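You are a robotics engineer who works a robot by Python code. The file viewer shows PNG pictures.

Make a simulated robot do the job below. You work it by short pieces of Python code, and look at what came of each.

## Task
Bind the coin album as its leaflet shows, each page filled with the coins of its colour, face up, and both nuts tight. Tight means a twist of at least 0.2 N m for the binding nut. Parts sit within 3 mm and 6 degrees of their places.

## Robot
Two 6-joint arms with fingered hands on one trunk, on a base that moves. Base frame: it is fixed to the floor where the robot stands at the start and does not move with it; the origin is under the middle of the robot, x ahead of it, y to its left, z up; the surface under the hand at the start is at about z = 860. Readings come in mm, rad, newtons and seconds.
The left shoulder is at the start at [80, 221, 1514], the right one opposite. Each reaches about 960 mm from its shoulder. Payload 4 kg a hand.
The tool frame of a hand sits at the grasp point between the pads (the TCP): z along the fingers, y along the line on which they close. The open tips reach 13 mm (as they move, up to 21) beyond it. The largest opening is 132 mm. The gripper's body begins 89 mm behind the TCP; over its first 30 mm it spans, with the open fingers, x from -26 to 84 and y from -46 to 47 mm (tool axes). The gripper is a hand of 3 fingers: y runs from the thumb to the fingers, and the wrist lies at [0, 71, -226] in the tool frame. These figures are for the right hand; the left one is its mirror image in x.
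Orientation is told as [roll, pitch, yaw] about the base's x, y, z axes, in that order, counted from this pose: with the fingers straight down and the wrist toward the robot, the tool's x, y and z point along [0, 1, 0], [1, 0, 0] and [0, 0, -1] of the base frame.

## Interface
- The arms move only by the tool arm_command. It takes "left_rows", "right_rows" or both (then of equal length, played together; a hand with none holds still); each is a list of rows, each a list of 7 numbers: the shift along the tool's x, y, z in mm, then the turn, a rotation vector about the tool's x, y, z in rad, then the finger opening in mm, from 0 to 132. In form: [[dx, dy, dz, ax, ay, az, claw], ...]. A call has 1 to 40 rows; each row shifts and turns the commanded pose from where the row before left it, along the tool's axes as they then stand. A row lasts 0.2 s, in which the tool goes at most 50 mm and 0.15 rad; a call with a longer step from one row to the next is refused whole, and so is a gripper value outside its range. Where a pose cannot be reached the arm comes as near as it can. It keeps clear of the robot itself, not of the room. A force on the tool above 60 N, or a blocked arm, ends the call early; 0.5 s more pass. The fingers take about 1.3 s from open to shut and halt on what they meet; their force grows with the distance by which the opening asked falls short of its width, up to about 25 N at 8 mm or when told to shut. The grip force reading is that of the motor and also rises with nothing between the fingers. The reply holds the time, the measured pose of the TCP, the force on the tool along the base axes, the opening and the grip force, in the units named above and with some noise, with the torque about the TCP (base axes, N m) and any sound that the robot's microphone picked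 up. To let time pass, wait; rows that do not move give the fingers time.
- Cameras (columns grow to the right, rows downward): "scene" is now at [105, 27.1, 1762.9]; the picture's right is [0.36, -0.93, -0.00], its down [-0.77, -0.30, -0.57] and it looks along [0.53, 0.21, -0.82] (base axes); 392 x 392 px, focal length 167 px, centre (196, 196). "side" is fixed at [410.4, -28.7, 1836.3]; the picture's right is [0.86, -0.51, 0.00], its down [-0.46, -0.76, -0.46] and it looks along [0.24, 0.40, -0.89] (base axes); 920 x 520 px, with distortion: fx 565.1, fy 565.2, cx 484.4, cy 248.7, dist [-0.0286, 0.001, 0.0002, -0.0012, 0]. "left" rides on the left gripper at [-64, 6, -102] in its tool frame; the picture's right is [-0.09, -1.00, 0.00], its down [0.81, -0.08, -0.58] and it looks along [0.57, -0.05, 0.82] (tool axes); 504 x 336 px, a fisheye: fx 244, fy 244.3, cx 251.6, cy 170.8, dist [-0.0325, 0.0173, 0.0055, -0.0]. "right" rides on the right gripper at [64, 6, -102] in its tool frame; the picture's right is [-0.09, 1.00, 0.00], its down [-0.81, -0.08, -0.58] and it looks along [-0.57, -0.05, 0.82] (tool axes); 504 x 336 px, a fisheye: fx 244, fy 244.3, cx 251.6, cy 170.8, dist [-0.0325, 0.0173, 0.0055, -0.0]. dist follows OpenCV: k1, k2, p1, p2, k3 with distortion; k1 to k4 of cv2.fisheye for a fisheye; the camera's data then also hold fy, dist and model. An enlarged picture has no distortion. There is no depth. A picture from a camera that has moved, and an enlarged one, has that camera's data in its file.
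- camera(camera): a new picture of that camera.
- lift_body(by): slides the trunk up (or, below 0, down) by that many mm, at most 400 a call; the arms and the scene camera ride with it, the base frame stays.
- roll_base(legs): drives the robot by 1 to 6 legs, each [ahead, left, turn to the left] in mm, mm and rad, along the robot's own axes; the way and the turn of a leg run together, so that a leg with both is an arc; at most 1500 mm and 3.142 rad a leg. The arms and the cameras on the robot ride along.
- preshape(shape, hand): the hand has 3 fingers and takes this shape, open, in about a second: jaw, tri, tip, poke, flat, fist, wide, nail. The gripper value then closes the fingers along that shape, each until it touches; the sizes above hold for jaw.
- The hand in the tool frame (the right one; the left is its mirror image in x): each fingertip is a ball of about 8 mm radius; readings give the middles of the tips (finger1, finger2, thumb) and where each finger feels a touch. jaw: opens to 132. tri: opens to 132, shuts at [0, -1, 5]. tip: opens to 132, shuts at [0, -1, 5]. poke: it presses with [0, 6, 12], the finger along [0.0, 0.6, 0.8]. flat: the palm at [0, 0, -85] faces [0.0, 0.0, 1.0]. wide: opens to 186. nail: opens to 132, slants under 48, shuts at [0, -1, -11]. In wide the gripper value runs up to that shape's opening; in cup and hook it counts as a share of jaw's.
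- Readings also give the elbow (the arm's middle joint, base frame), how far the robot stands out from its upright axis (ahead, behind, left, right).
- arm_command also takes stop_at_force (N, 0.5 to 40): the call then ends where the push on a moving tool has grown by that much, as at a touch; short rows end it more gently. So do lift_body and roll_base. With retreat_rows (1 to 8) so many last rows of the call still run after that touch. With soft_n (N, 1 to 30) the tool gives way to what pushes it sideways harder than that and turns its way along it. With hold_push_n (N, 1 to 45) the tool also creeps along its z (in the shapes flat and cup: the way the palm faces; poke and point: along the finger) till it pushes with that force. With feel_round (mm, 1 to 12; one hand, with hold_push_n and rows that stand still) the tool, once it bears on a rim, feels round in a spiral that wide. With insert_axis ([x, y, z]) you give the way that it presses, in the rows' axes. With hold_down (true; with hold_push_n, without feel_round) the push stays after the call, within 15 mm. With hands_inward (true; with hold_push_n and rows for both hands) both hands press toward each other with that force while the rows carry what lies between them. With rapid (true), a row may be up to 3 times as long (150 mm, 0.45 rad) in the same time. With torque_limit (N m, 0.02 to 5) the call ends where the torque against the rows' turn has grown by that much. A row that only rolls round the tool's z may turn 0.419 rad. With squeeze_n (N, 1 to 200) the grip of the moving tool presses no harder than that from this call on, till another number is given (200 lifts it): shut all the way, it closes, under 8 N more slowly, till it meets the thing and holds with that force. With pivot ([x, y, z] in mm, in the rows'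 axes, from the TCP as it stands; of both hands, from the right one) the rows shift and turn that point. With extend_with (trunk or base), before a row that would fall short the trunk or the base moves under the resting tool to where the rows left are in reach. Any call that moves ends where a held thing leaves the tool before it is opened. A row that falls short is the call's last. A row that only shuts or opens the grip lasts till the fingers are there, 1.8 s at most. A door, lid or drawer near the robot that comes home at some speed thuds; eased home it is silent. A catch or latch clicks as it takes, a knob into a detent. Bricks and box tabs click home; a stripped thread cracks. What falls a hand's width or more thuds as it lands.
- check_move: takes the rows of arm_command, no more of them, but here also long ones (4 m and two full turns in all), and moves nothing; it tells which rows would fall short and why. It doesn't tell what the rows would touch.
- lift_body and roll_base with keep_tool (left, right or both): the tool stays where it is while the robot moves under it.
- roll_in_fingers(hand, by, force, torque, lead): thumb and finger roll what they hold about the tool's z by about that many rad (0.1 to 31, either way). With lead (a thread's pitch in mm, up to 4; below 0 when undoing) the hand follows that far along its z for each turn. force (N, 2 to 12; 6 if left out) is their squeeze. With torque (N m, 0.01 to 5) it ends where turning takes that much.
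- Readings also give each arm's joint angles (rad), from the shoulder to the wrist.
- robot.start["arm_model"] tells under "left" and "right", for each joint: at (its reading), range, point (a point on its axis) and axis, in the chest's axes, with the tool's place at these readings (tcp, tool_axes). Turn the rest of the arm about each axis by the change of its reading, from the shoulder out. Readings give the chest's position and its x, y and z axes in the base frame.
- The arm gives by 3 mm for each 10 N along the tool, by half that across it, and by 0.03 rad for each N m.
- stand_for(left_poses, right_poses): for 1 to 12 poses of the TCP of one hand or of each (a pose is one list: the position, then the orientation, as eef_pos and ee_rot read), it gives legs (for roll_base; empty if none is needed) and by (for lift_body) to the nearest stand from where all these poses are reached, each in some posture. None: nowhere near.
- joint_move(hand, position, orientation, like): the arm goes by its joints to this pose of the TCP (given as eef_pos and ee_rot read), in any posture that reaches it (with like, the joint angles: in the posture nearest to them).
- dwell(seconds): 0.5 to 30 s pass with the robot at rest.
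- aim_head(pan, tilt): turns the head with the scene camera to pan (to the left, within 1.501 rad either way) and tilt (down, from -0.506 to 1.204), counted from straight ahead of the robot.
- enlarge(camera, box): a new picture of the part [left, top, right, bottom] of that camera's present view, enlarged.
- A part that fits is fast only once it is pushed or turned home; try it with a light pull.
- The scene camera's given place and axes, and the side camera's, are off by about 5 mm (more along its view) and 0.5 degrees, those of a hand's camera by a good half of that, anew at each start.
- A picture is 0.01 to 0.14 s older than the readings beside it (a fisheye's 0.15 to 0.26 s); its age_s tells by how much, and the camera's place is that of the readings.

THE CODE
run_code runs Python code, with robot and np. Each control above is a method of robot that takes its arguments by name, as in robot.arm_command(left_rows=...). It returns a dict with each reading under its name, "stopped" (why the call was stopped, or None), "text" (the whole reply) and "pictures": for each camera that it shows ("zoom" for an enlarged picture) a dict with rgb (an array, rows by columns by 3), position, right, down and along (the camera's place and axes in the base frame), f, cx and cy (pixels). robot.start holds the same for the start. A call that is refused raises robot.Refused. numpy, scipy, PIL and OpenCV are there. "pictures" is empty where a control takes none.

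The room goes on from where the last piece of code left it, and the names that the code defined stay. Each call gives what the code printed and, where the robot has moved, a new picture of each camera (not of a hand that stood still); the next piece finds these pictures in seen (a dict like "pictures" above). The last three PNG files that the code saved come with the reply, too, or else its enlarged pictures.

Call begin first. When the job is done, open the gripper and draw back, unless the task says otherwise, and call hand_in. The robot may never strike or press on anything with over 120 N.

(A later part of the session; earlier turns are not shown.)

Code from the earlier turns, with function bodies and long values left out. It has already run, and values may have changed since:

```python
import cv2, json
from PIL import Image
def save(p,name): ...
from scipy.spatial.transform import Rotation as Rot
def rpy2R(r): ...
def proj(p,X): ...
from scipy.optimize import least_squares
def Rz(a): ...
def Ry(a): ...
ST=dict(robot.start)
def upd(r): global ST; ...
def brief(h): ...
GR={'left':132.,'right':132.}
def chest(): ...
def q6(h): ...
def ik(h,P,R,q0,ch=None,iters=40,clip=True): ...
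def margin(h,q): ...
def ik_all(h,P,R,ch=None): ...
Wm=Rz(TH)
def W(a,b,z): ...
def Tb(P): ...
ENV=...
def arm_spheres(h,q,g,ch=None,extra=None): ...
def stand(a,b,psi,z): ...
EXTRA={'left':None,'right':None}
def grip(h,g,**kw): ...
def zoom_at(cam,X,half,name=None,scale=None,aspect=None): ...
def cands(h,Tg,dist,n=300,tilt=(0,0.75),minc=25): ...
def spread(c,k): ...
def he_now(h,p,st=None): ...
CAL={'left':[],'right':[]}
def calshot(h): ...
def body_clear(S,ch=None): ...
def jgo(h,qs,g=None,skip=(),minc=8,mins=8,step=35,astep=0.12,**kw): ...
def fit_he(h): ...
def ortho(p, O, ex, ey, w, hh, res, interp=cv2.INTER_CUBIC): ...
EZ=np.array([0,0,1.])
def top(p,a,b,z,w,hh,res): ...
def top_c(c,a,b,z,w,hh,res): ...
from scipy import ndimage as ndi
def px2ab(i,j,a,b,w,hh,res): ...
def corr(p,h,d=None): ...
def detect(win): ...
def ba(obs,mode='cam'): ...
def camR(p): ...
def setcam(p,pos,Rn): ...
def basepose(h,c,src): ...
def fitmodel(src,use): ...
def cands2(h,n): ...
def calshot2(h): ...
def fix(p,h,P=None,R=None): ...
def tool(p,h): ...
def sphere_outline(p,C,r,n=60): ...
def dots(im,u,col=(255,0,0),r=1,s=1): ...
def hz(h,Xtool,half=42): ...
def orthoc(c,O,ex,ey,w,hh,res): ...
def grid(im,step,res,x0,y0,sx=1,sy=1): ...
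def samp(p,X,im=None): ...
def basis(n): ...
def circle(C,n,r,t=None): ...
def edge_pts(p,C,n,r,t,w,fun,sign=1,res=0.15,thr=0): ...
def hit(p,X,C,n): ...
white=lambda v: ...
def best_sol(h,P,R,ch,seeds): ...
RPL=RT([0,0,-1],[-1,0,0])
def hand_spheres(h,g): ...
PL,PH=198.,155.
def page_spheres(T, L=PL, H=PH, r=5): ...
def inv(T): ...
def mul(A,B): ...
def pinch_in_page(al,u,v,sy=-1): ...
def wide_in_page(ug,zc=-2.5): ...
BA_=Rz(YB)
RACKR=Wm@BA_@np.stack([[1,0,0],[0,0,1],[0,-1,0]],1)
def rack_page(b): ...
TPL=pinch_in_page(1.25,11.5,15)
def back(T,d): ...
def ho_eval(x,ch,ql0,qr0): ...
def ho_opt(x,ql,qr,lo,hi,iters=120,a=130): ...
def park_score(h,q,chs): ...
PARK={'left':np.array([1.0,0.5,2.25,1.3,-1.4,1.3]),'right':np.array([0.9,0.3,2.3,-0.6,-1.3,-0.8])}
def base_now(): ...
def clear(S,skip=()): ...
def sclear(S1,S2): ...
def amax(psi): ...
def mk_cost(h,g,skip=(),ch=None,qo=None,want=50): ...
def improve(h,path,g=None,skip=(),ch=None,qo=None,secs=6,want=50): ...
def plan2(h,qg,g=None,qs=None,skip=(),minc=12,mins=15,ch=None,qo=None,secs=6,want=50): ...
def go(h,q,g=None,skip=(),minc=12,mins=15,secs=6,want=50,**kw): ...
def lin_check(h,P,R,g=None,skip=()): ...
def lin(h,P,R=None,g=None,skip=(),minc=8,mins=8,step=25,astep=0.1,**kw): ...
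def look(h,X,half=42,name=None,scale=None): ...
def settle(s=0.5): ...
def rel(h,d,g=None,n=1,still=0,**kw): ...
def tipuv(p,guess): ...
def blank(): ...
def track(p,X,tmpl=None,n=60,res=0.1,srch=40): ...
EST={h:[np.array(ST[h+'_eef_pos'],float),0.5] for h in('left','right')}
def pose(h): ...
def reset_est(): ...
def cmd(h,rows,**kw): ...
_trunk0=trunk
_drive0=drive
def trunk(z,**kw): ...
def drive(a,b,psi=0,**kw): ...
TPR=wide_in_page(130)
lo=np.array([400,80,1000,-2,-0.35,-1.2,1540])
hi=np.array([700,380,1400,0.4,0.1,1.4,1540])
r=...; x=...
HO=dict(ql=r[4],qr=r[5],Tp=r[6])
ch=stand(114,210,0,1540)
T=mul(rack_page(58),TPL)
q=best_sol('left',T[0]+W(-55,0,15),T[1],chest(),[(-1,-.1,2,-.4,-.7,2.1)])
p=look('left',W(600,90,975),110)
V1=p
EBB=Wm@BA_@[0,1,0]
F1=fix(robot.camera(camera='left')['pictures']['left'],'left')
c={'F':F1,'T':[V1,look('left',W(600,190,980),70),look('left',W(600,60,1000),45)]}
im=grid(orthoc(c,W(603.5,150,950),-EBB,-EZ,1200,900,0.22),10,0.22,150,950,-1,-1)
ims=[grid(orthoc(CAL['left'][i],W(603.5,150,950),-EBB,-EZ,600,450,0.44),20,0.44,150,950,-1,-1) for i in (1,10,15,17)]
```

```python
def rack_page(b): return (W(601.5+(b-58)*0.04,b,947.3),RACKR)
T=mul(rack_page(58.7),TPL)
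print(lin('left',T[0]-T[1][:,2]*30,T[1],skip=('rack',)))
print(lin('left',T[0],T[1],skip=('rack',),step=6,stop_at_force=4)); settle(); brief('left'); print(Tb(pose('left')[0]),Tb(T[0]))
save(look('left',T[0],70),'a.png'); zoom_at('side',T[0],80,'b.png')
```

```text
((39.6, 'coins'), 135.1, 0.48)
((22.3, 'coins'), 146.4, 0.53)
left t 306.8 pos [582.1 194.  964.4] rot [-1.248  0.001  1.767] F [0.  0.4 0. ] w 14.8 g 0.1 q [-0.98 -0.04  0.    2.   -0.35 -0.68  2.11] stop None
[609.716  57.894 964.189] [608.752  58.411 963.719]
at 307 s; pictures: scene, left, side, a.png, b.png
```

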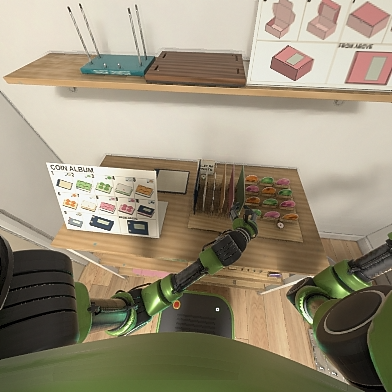

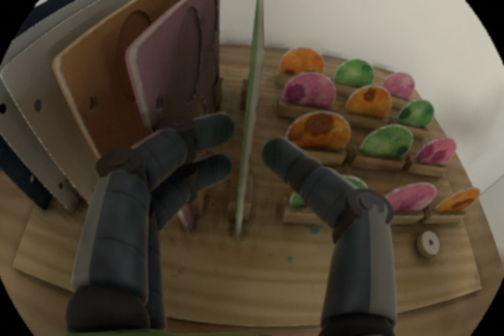

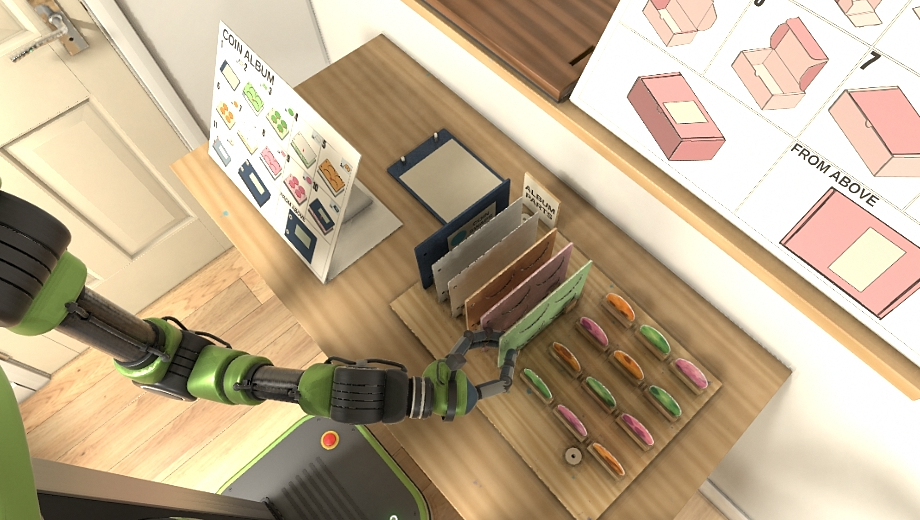

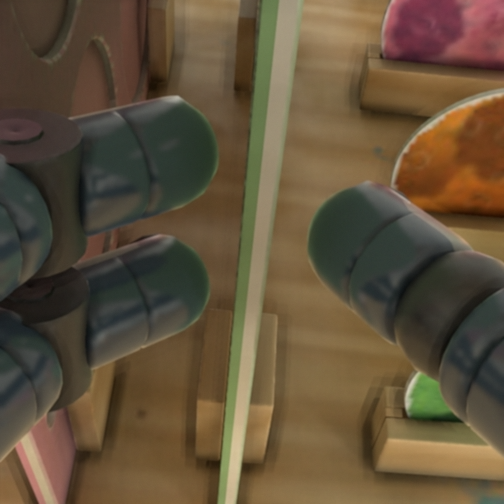

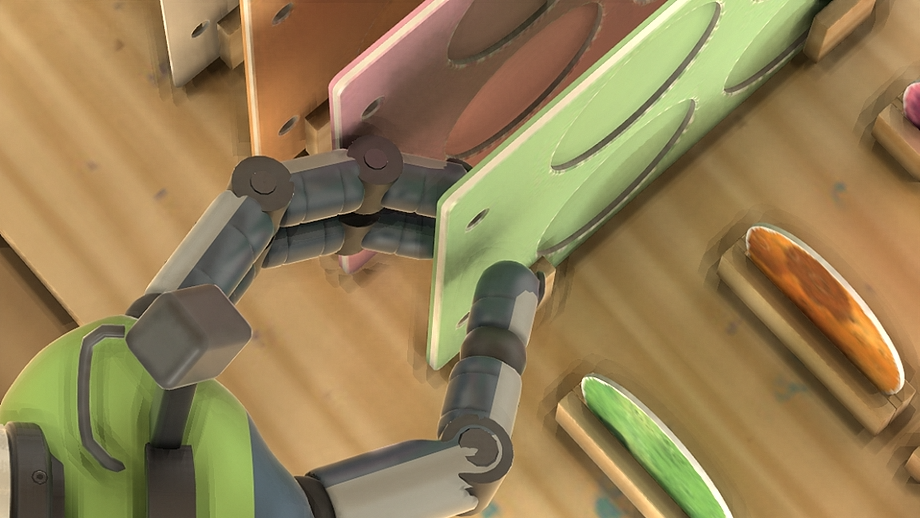

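```python
def show(h):
    print('\n'.join(l for l in ST['text'].split('\n') if l.startswith(h) and not any(k in l for k in('elbow','shape','allow')) or 'sound' in l or 'heard' in l))
f0=np.array(settle(1.0)['left_contact_force']); print(f0)
grip('left',0); settle(1.0); show('left')
rel('left',[0,0,10],n=4); settle(1.0); show('left')
save(look('left',T[0],70),'a.png'); zoom_at('side',T[0]+W(80,0,0),110,'b.png')
```

```text
[-0.4 -0.4  0.1]
left_eef_pos: [580.9, 194.4, 964.2]
left_ee_rot: [-1.248, 0.001, 1.767]
left_contact_force: [0.0, -0.2, 0.3]
left_mean force: [-0.1, 0.07, -0.11]
left_wrist_torque: [0.01, 0.02, 0.02]
left_width: 0.0
left_gripper_force: 25.1
left_fingertips: [[-12.8, 7.7, 5.5], [11.9, 7.8, 5.3], [-0.1, -6.8, 3.2]]
left_touch: [[-10.9, 2.6, 6.0], [12.0, 2.2, 5.0], [0.3, -1.1, 2.9]]
left_joint angles: [-0.976, -0.035, 0.0, 2.002, -0.347, -0.677, 2.112]
left_eef_pos: [581.6, 193.3, 973.4]
left_ee_rot: [-1.244, -0.003, 1.767]
left_contact_force: [-0.1, -0.1, -0.7]
left_mean force: [0.0, 0.07, -1.01]
left_wrist_torque: [0.06, 0.05, 0.04]
left_width: 0.1
left_gripper_force: 24.8
left_fingertips: [[-11.8, 7.1, 5.9], [12.1, 6.6, 4.7], [-0.1, -6.8, 3.2]]
left_touch: [[-12.3, 2.0, 5.1], [12.1, 1.7, 5.3], [0.0, -2.1, 2.9]]
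left_joint angles: [-0.976, -0.024, 0.0, 2.026, -0.333, -0.712, 2.094]
at 312 s; pictures: scene, left, side, a.png, b.png
```

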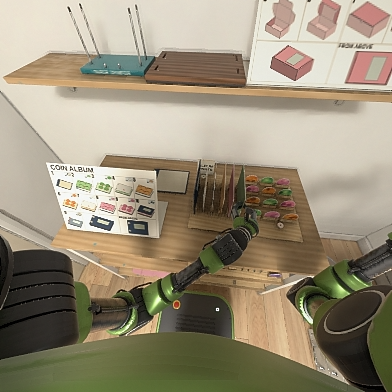

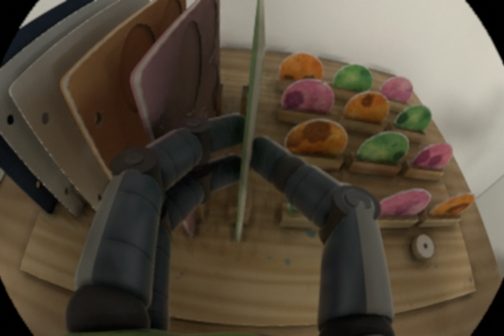

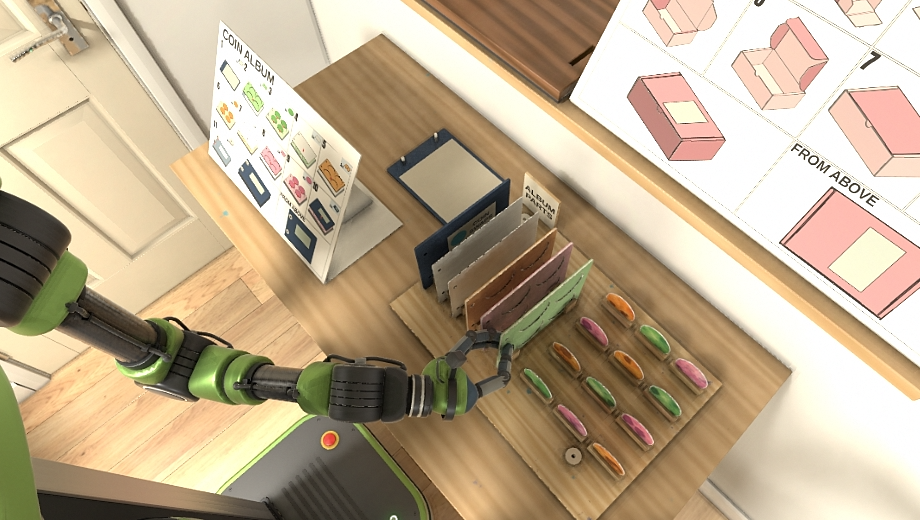

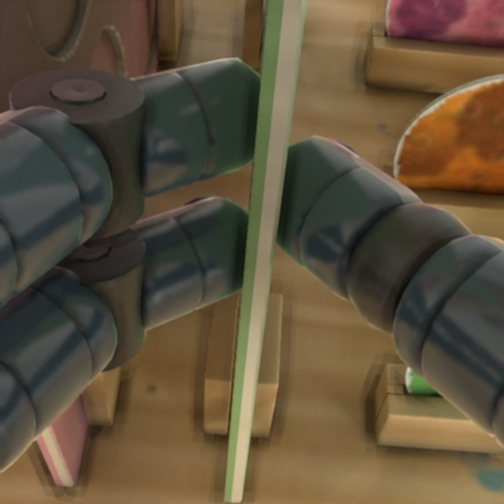

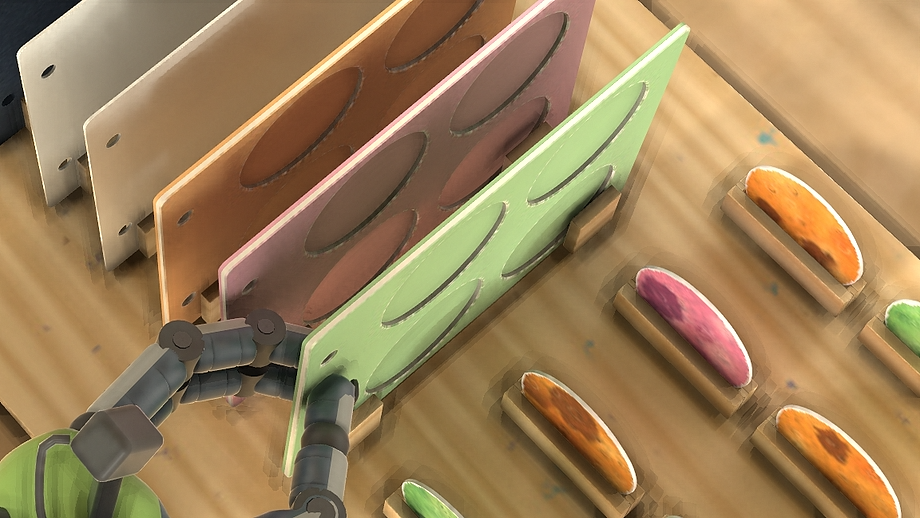

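```python
rel('left',[0,0,35],n=8); settle(1.0); show('left')
def page_outline(Tp,L=None,H=None):
    L=L or PL;H=H or PH; t=np.linspace(0,1,25)[:,None]; c=np.array([[0,-H/2,0],[L,-H/2,0],[L,H/2,0],[0,H/2,0],[0,-H/2,0]])
    X=np.vstack([a+(b-a)*t for a,b in zip(c[:-1],c[1:])]); return Tp[0]+X@Tp[1].T
Tp=mul(pose('left'),inv(TPL))
p=look('left',Tp[0]+Tp[1]@[60,20,0],150); Image.fromarray(dots(p['rgb'].copy(),proj(p,page_outline(Tp)))).resize((1008,1008)).save('a.png')
p=zoom_at('side',Tp[0]+W(80,0,0),110); Image.fromarray(dots(p['rgb'].copy(),proj(p,page_outline(Tp)))).save('b.png')
```

```text
left_eef_pos: [580.7, 195.0, 1008.6]
left_ee_rot: [-1.244, -0.001, 1.766]
left_contact_force: [0.4, -0.2, -0.1]
left_mean force: [-0.19, 0.11, -0.77]
left_wrist_torque: [-0.02, 0.07, -0.04]
left_width: 0.0
left_gripper_force: 24.6
left_fingertips: [[-11.8, 7.1, 5.9], [12.1, 6.6, 4.7], [-0.1, -6.8, 3.2]]
left_touch: [[-11.8, 1.8, 4.7], [11.0, 2.3, 4.8], [-0.2, -1.5, 3.8]]
left_joint angles: [-0.976, 0.009, 0.0, 2.094, -0.298, -0.808, 2.047]
at 315 s; pictures: scene, left, side, a.png, b.png
```

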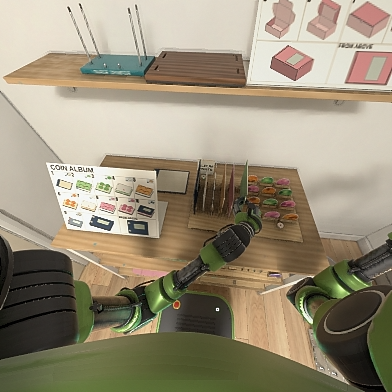

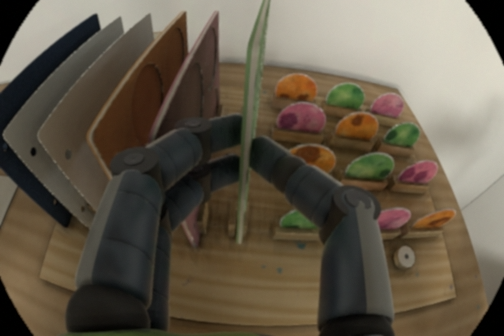

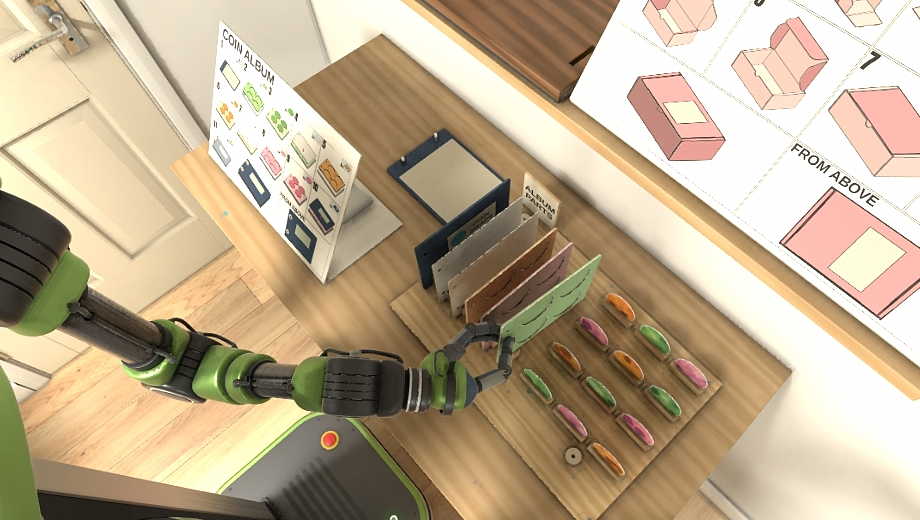

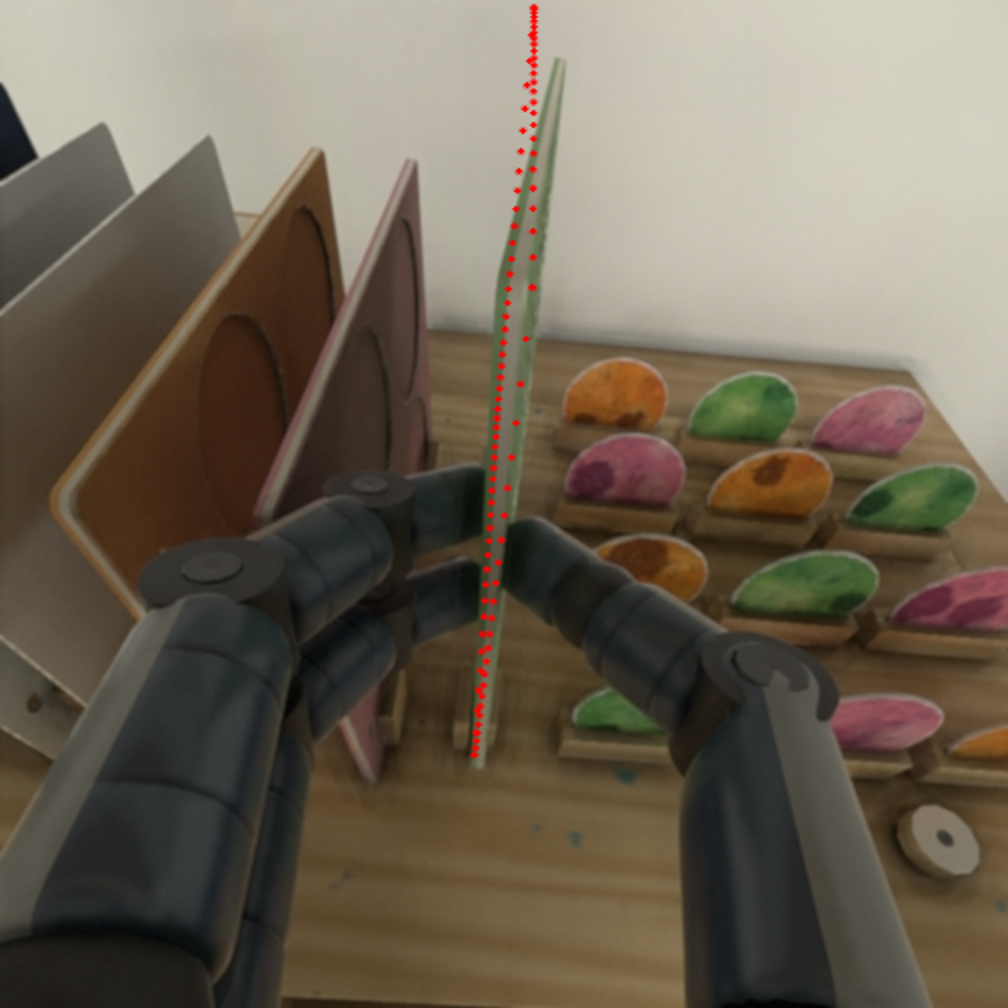

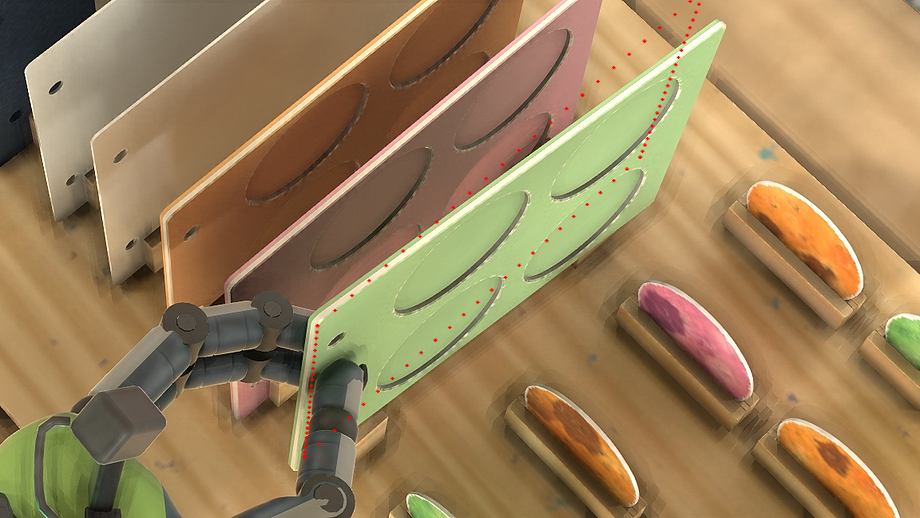

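```python
ims=[]
Xc=Tp[0]+Tp[1]@[198,55,10]
for i in range(4):
    p=look('left',Xc,30); ims.append(cv2.resize(p['rgb'],(300,300))); 
    g=p['rgb'].astype(int); m=(g[...,2]<0.88*g[...,1]); yy,xx=np.nonzero(m); print(ST['t'],yy.min(),xx[yy<yy.min()+5].mean(),p['f'])
    settle(1.0)
Image.fromarray(np.hstack(ims)).save('a.png'); show('left')
```

```text
315.1 0 243.50515463917526 1335.3
316.1 0 243.59668508287294 1335.3
317.1 0 243.91469194312796 1335.3
318.1 0 243.85026737967914 1335.3
left_eef_pos: [580.7, 195.0, 1008.6]
left_ee_rot: [-1.244, -0.001, 1.766]
left_contact_force: [0.8, -0.5, -0.2]
left_mean force: [0.11, -0.14, -0.6]
left_wrist_torque: [0.02, 0.06, 0.0]
left_width: 0.0
left_gripper_force: 25.3
left_fingertips: [[-11.8, 7.1, 5.9], [12.1, 6.6, 4.7], [-0.1, -6.8, 3.2]]
left_touch: [[-12.4, 1.7, 4.9], [11.2, 2.6, 5.2], [0.4, -1.7, 3.4]]
left_joint angles: [-0.976, 0.009, 0.0, 2.094, -0.298, -0.808, 2.047]
at 319 s; pictures: scene, side, a.png
```

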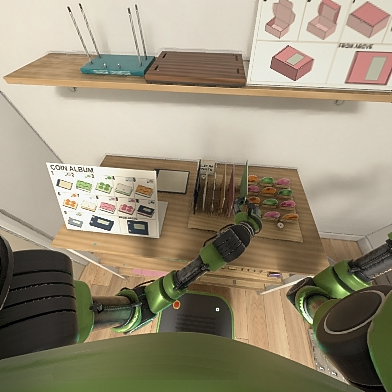

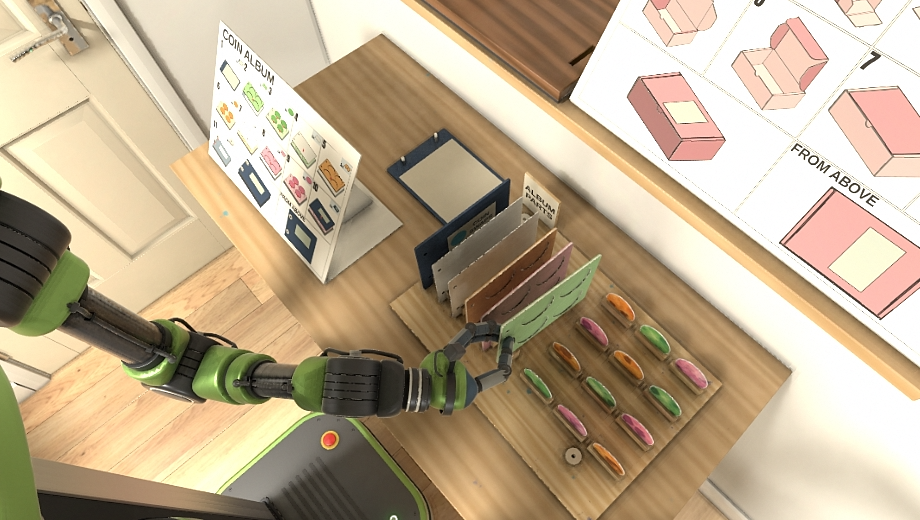

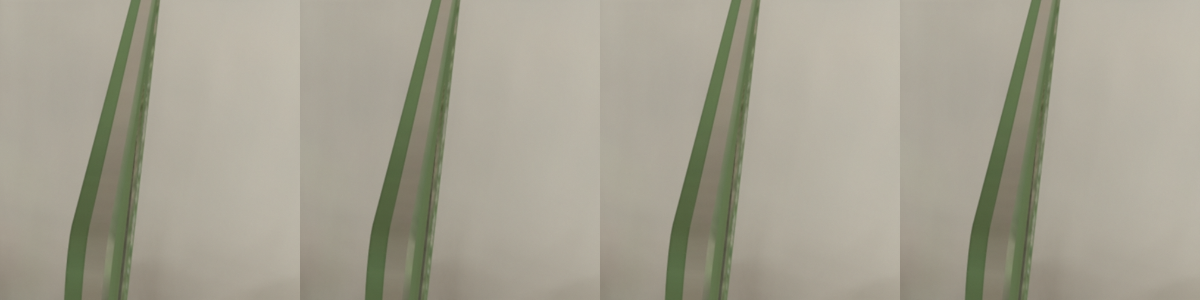

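```python
def sagT(T,ang=0.11,yaw=-0.05):
    # page in the left tool frame, turned about the pinch
    c=np.array([11.5,15,0]); R=Rz(-ang)@Ry(yaw); return mul(inv(T),(c-R@c,R))
EXTRA['left']=page_spheres(sagT(TPL),r=9)
rel('left',W(0,0,40),n=4); rel('left',W(-50,0,0),n=4)
print(q6('left'),clear(arm_spheres('left',q6('left'),0,None,EXTRA['left']),('rack',)))
rk=ENV.pop('rack'); trunk(1540); ENV['rack']=rk
print(go('left',HO['ql'],astep=0.08,step=25)); settle(); show('left')
```

```text
[-1.1   -0.002  2.238 -0.408 -0.969  2.11 ] (0.1, 'coins')
Traceback (most recent call last):
  File "code51", line 8, in <module>
    rk=ENV.pop('rack'); trunk(1540); ENV['rack']=rk
                        ~~~~~^^^^^^
  File "code44", line 21, in trunk
    def trunk(z,**kw): _trunk0(z,**kw); reset_est()
                       ~~~~~~~^^^^^^^^
  File "code38", line 9, in trunk
    if c[0]<12: raise Exception('trunk move too near %s %s'%(h,c))
                ^^^^^^^^^^^^^^^^^^^^^^^^^^^^^^^^^^^^^^^^^^^^^^^^^^
Exception: trunk move too near left (3.4, 'shelf')
at 322 s; pictures: scene, left, side
```

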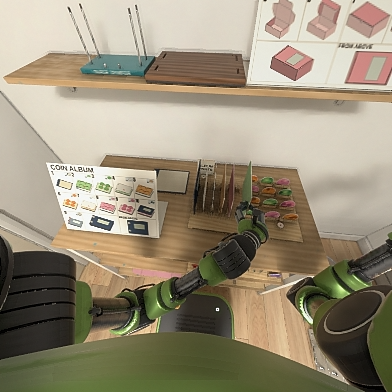

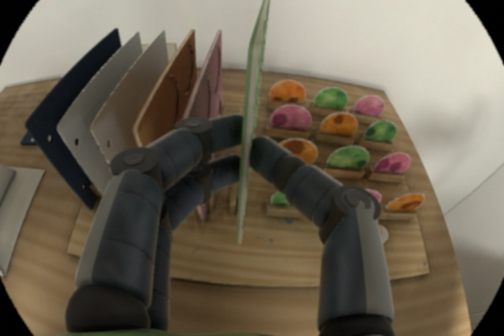

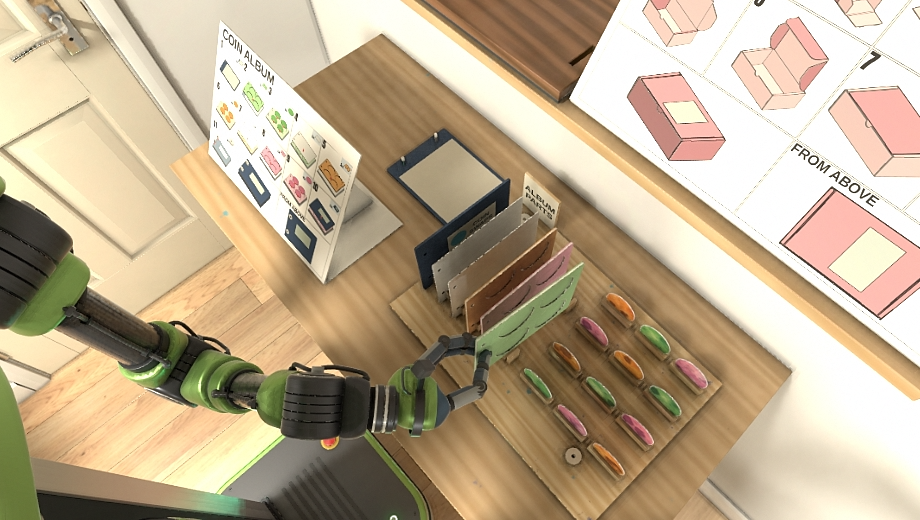

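```python
trunk(1500); ENV['rack']=([596,90,860],[812,265,1036])
print(clear(arm_spheres('left',HO['ql'],0,None,EXTRA['left'])))
print(go('left',HO['ql'],astep=0.08,step=25)); trunk(1540); settle(); show('left')
```

```text
trunk [  68.7  230.6 1498.8] None
(18.1, 'rack')
path clearances [38, 49, 54, 48, 49, 25]
((18.1, 'rack'), 111.0, 0.32)
trunk [  69.   231.5 1538.6] None
left_eef_pos: [530.4, 284.8, 1188.1]
left_ee_rot: [-1.721, 0.112, 0.946]
left_contact_force: [-0.4, 0.0, -0.6]
left_mean force: [-0.26, 0.29, -0.95]
left_wrist_torque: [0.05, 0.03, 0.01]
left_width: 0.3
left_gripper_force: 25.1
left_fingertips: [[-11.8, 7.1, 5.9], [12.1, 6.6, 4.7], [0.0, -7.3, 4.1]]
left_touch: [[-11.7, 2.4, 3.3], [10.9, 1.8, 4.1], [-0.1, -2.3, 4.0]]
left_joint angles: [-0.208, -0.241, 0.0, 1.864, 1.752, -1.328, -0.005]
at 333 s; pictures: scene, right, left, side
```

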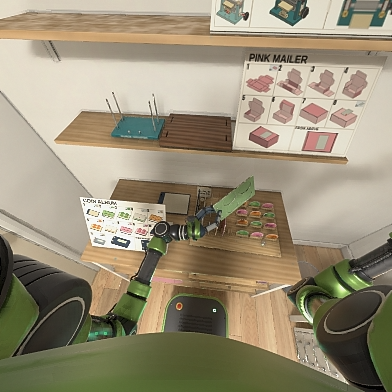

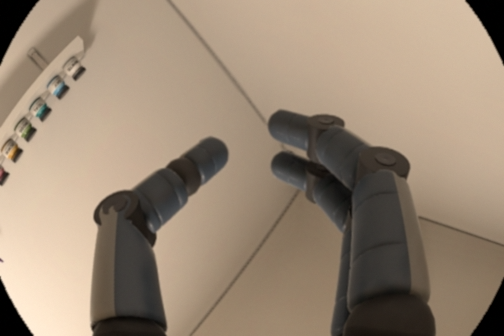

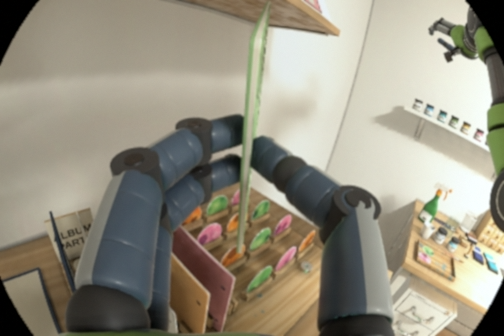

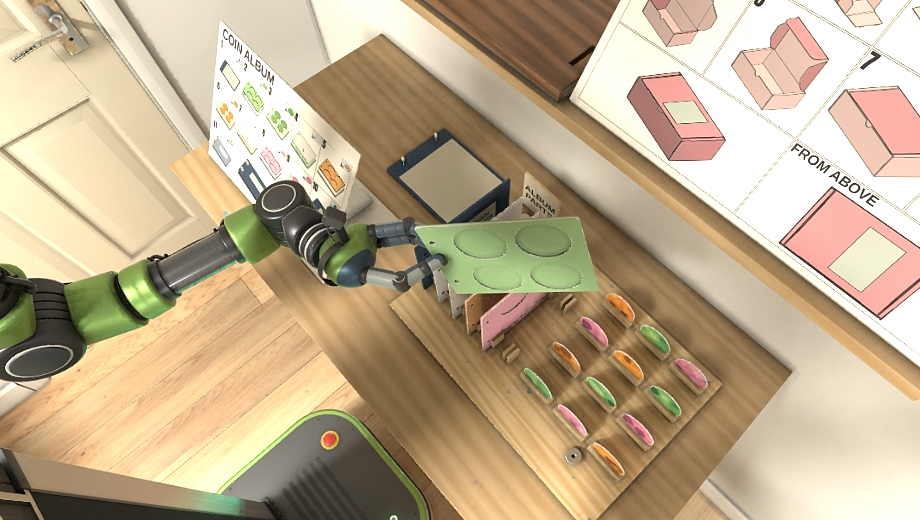

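```python
def shape(h,s):
    upd(robot.preshape(shape=s,hand=h)); GR[h]=186. if s=='wide' else 132.
Tp=mul(pose('left'),sagT(TPL))
Tg=back(mul(Tp,TPR),90); q,e=ik('right',*Tg,HO['qr']); print(q.round(2),e)
print(go('right',q,g=20)); shape('right','wide'); settle(); show('right')
p=look('right',Tp[0]+Tp[1]@[99,0,0],130); V2=p
Image.fromarray(dots(p['rgb'].copy(),proj(p,page_outline(Tp)))).resize((1008,1008)).save('a.png')
```

```text
[ 0.55 -0.3   2.01  2.11 -1.43  1.22] 1.8060876834010242e-06
((73.9, 'shelf'), 53.7, 0.26)
right_eef_pos: [573.1, 146.0, 1224.0]
right_ee_rot: [1.286, 1.197, -0.933]
right_contact_force: [-0.9, 0.1, -0.4]
right_mean force: [0.02, -0.14, 0.04]
right_wrist_torque: [0.02, -0.01, -0.01]
right_width: 186.1
right_gripper_force: 0.0
right_fingertips: [[12.2, 103.1, -12.1], [-12.2, 103.0, -12.9], [-0.4, -102.8, -14.7]]
right_joint angles: [0.553, -0.3, 0.0, 2.014, 2.108, -1.435, 1.232]
at 343 s; pictures: scene, right, side, a.png
```

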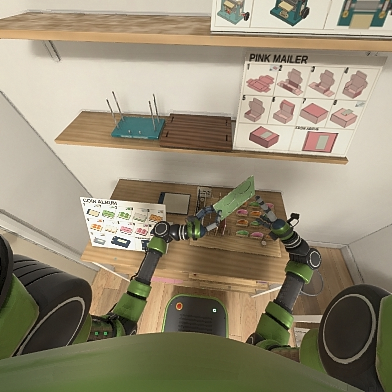

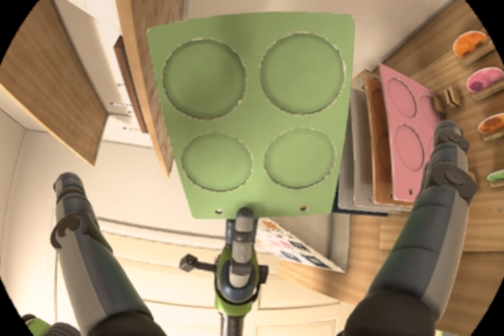

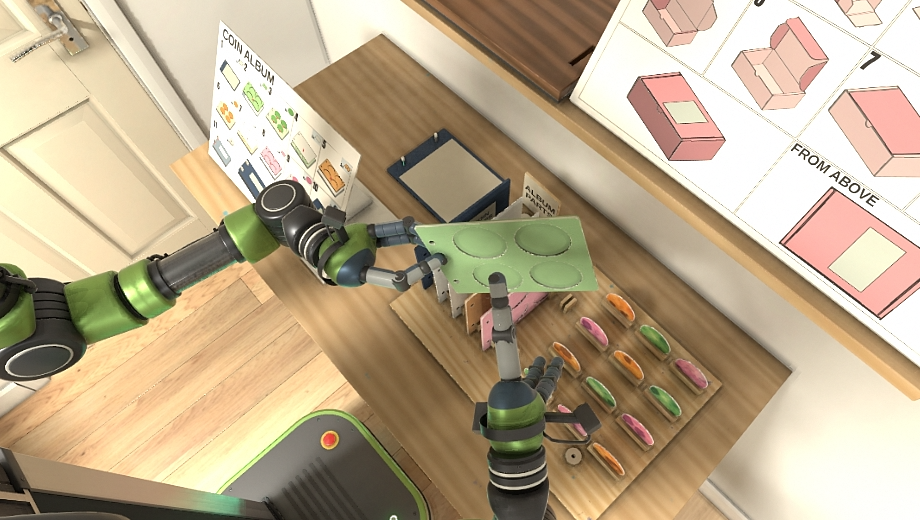

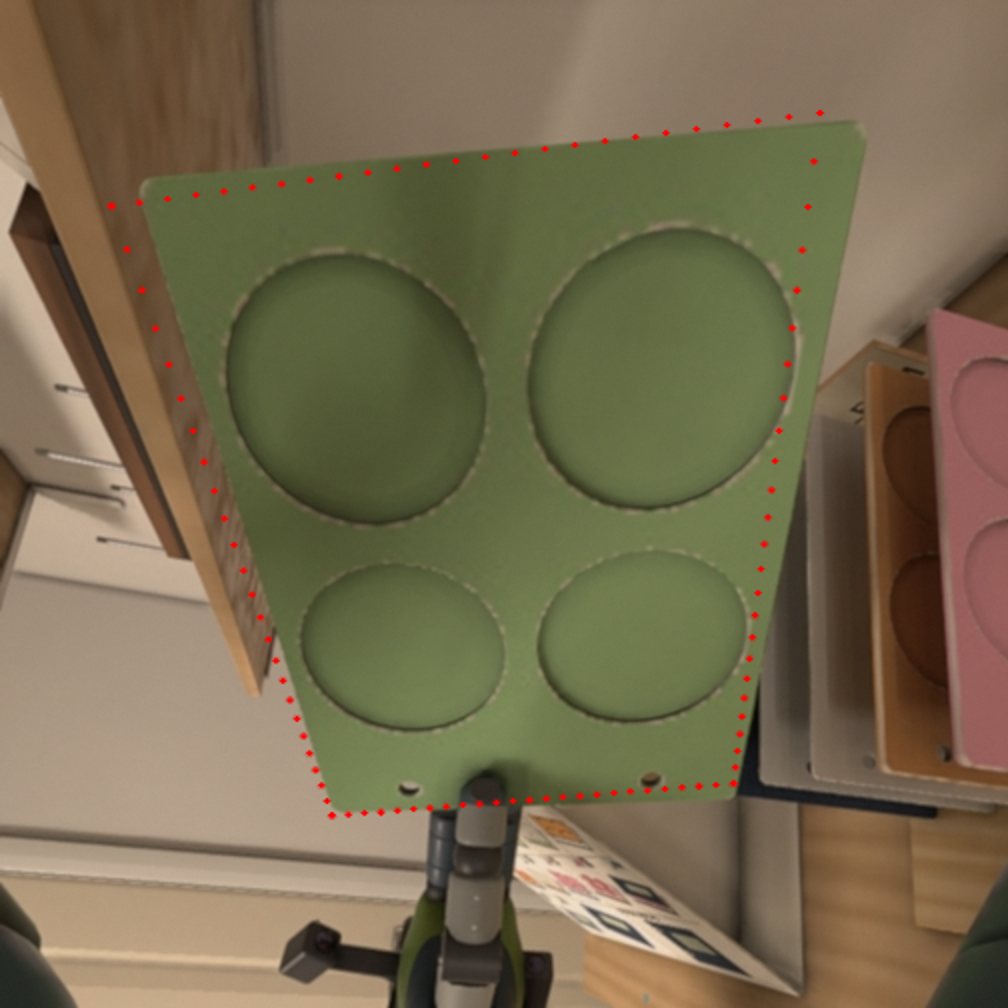

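```python
def feat(v):
    v=v+8; l=np.log(v); m=l.mean(-1,keepdims=True); return np.concatenate([(l-m)*2.5,m*0.8],-1)
def find_edges(p,Tp,L,H,t,w,sides=(0,1,2,3),res=0.15,n=30):
    out=[]; face=Tp[0]+Tp[1][:,2]*t/2
    for sd in sides:
        s=np.linspace(0.06,0.94,n)
        if sd==0: B=np.c_[s*L,0*s-H/2];N=[0,-1]
        if sd==1: B=np.c_[0*s+L,(s-.5)*H];N=[1,0]
        if sd==2: B=np.c_[s*L,0*s+H/2];N=[0,1]
        if sd==3: B=np.c_[0*s,(s-.5)*H];N=[-1,0]
        rr=np.arange(-w-2,w+2,res); XY=B[:,None]+rr[None,:,None]*np.array(N); X=face+XY@Tp[1][:,:2].T
        v=feat(samp(p,X)); ok=~np.isnan(v).any((1,2)); v=np.nan_to_num(v)
        g=np.linalg.norm(ndi.gaussian_filter1d(v,3,axis=1,order=1,mode='nearest'),axis=2); m=int(2/res); g[:,:m]=0; g[:,-m:]=0
        k=g.argmax(1); st=g.max(1)
        for i in range(n):
            if ok[i] and st[i]>0.004 and m<k[i]<len(rr)-m-1: out.append((sd,X[i,k[i]]))
    return out
def upose(T,x): return (T[0]+T[1]@(x[:3]+np.array([99,0,0])-Rot.from_rotvec(x[3:6]/100).as_matrix()@[99,0,0]),T[1]@Rot.from_rotvec(x[3:6]/100).as_matrix())
def fit_page(ps,Tp,L,H,t,ws=(10,4,2,1.2),pinch=None,free_size=False,sides=(0,1,2,3),prior=0.01,verbose=True):
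    for w in ws:
        E=[(p,find_edges(p,Tp,L,H,t,w,sides)) for p in ps]; E=[(p,np.array([e[0] for e in es]),np.array([e[1] for e in es])) for p,es in E if len(es)]
        def res(x):
            T=upose(Tp,x); l=L+x[6]*free_size;hh=H+x[7]*free_size; o=[]
            for p,sd,X in E:
                Y=(hit(p,X,T[0]+T[1][:,2]*t/2,T[1][:,2])-T[0])@T[1]
                o.append(np.choose(sd,[-Y[:,1]-hh/2,Y[:,0]-l,Y[:,1]-hh/2,-Y[:,0]]))
            if pinch is not None: o.append([(pinch[0]-T[0])@T[1][:,2]*pinch[1]])
            return np.concatenate(o+[x*prior])
        s=least_squares(res,np.zeros(8),loss='cauchy',f_scale=max(0.2,w/6)); Tp=upose(Tp,s.x); L+=s.x[6]*free_size;H+=s.x[7]*free_size
    r=np.abs(s.fun[:-8]); 
    if verbose: print('fit n',len(r),'inl',(r<0.4).sum(),'med',np.median(r).round(2),'L,H',round(L,2),round(H,2))
    return Tp,L,H
def pinch_pt(h):
    P,R=pose(h); return P+R@[0,0.1,4.3]
def overlay(p,Tp,t,name,L=None,H=None,sc=2):
    im=cv2.resize(p['rgb'],None,fx=sc,fy=sc,interpolation=cv2.INTER_CUBIC); Image.fromarray(dots(im,proj(p,page_outline((Tp[0]+Tp[1][:,2]*t/2,Tp[1]),L,H)),s=sc)).save(name)
Tp0=mul(pose('left'),sagT(TPL,0.15,-0.05))
Tp,L,H=fit_page([V2],Tp0,198,155,3.7,pinch=(pinch_pt('left'),3),free_size=True)
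overlay(V2,Tp,3.7,'a.png',L,H)
Tl=mul(inv(pose('left')),Tp); print('pinch in page',(pinch_pt('left')-Tp[0])@Tp[1],Rot.from_matrix(inv(TPL)[1].T@Tl[1]).as_rotvec())
pl=look('left',Tp[0]+Tp[1]@[60,20,0],150); overlay(pl,Tp,0,'b.png',L,H)
ts=[look('right',Tp[0]+Tp[1]@[u,v,0],75) for u in(50,150) for v in(-40,40)]
Image.fromarray(grid(orthoc({'F':V2,'T':ts},Tp[0]+Tp[1]@[99,0,1.85],Tp[1][:,0],-Tp[1][:,1],1100,880,0.2),10,0.2,99,0,1,-1)).save('c.png')
```

```text
fit n 117 inl 107 med 0.06 L,H 200.07 154.46
pinch in page [11.746 16.267 -0.001] [-0.028 -0.064 -0.148]
at 343 s; pictures: a.png, b.png, c.png
```

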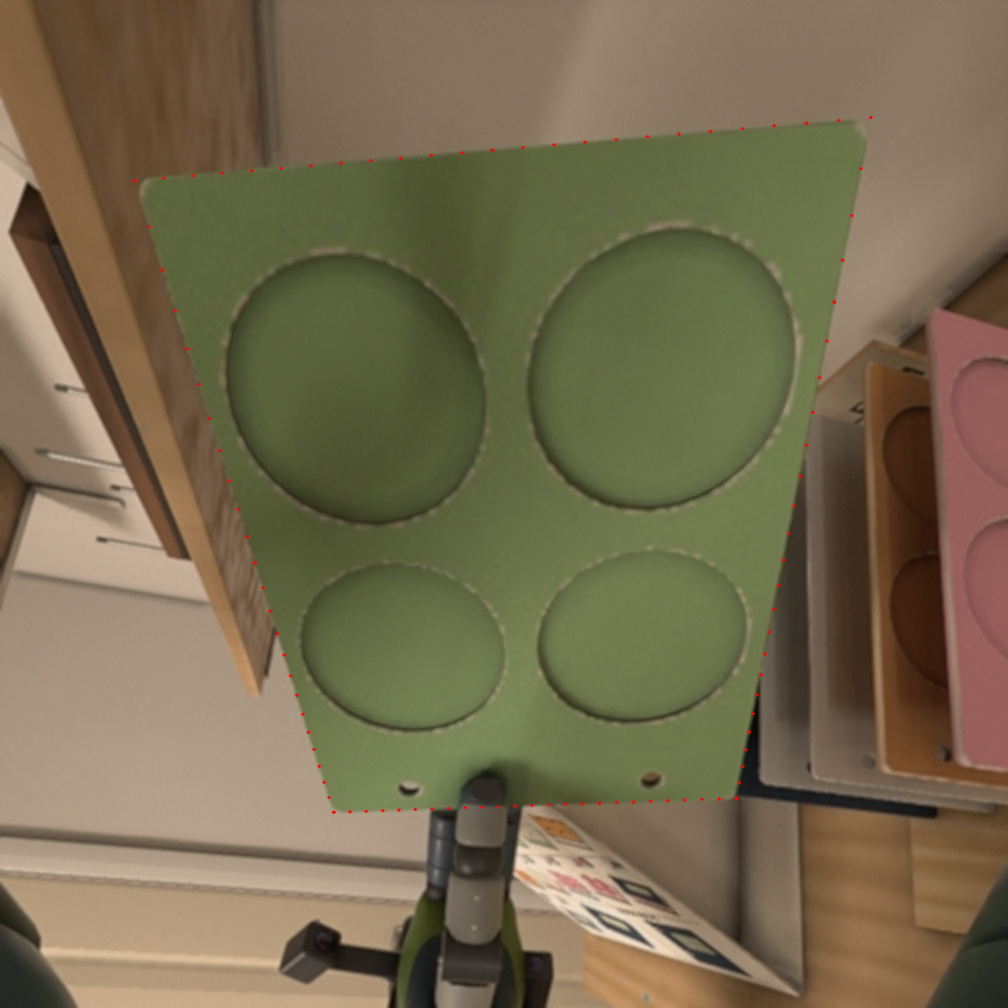

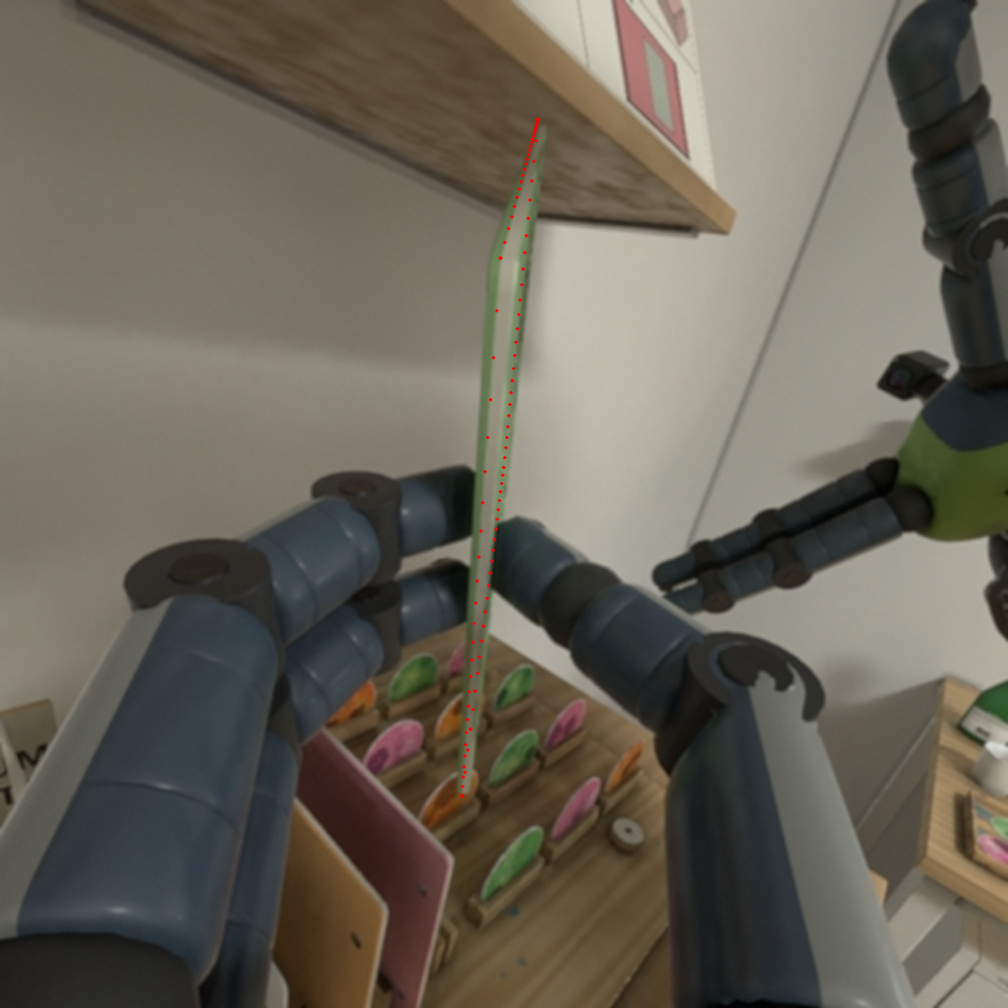

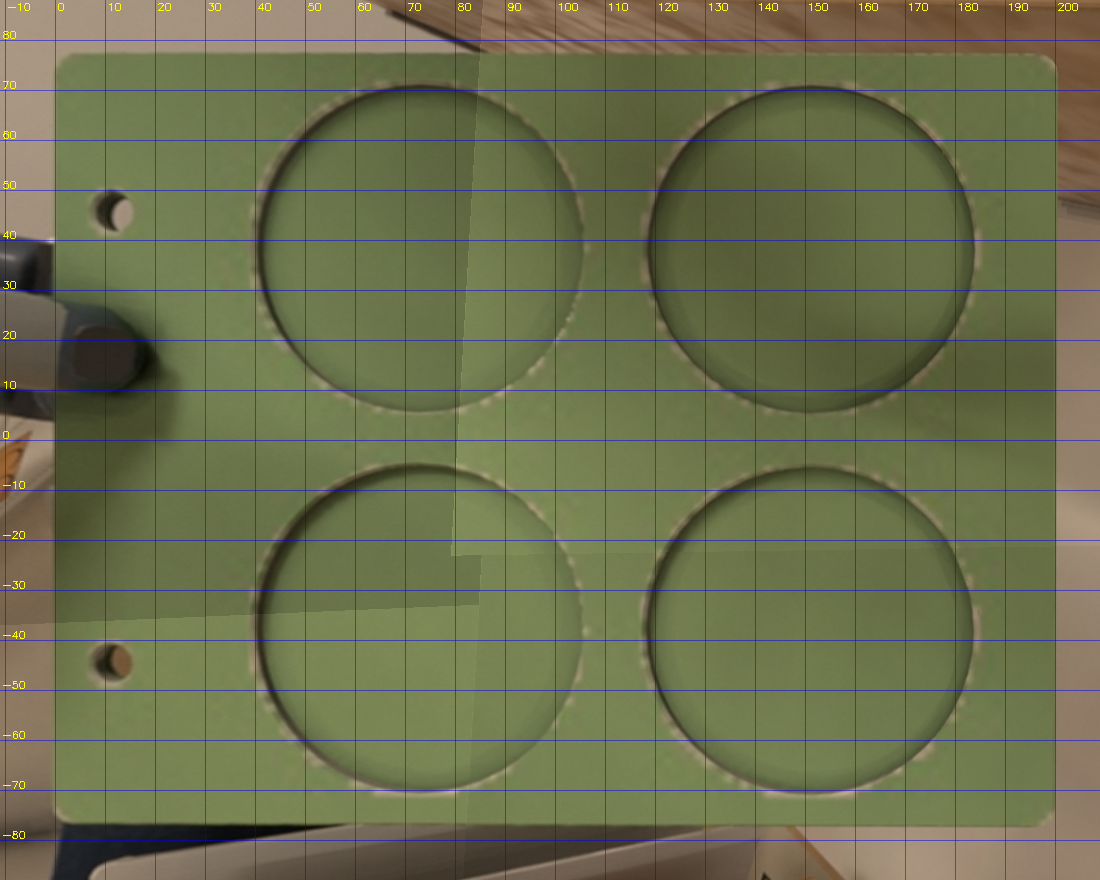

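```python
PL,PH=200.,154.5; HOLE=np.array([[11.3,-45.3,0],[11.3,45.3,0]]); POCK=np.array([[72.7,-38.2,0],[72.7,38.2,0],[151,-38.2,0],[151,38.2,0]])
TPR=wide_in_page(132,-2.5); TPR=(TPR[0]+[0,-0.0,0],TPR[1])
Tg=mul(Tp,TPR); ex=EXTRA['left']; EXTRA['left']=None
grip('right',174)
print(lin('right',*back(Tg,30))); settle()
ps=[look('right',Tp[0]+Tp[1]@[99,0,0],165)]
Tp2,_,_=fit_page(ps,Tp,PL,PH,3.7,ws=(4,2,1.2),pinch=(pinch_pt('left'),0.5)); d=mul(inv(Tp),Tp2); print(d[0]+d[1]@[132,0,0]-[132,0,0],Rot.from_matrix(d[1]).as_rotvec())
Tp=Tp2; Tg=mul(Tp,TPR); print(lin('right',*Tg,step=8)); settle(); show('right')
pl=look('left',Tp[0]+Tp[1]@[132,77,0],40); overlay(pl,Tp,0,'b.png')
zoom_at('side',Tp[0]+Tp[1]@[100,0,0],170,'a.png')
```

```text
((104.8, 'rack'), 126.9, 0.57)
fit n 114 inl 97 med 0.11 L,H 200.0 154.5
[-0.75  -0.338  0.102] [ 0.012 -0.002  0.001]
((90.2, 'rack'), 108.9, 0.65)
right_eef_pos: [628.8, 212.5, 1210.5]
right_ee_rot: [1.256, 1.226, -0.99]
right_contact_force: [0.0, -0.2, 0.8]
right_mean force: [0.2, -0.3, 0.03]
right_wrist_torque: [0.01, 0.03, 0.01]
right_width: 171.9
right_gripper_force: 0.0
right_fingertips: [[12.4, 94.7, -7.4], [-12.1, 94.7, -7.9], [-0.3, -94.8, -9.9]]
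right_joint angles: [0.276, -0.209, 0.0, 1.902, 2.122, -1.171, 1.077]
at 348 s; pictures: scene, right, side, b.png, a.png
```

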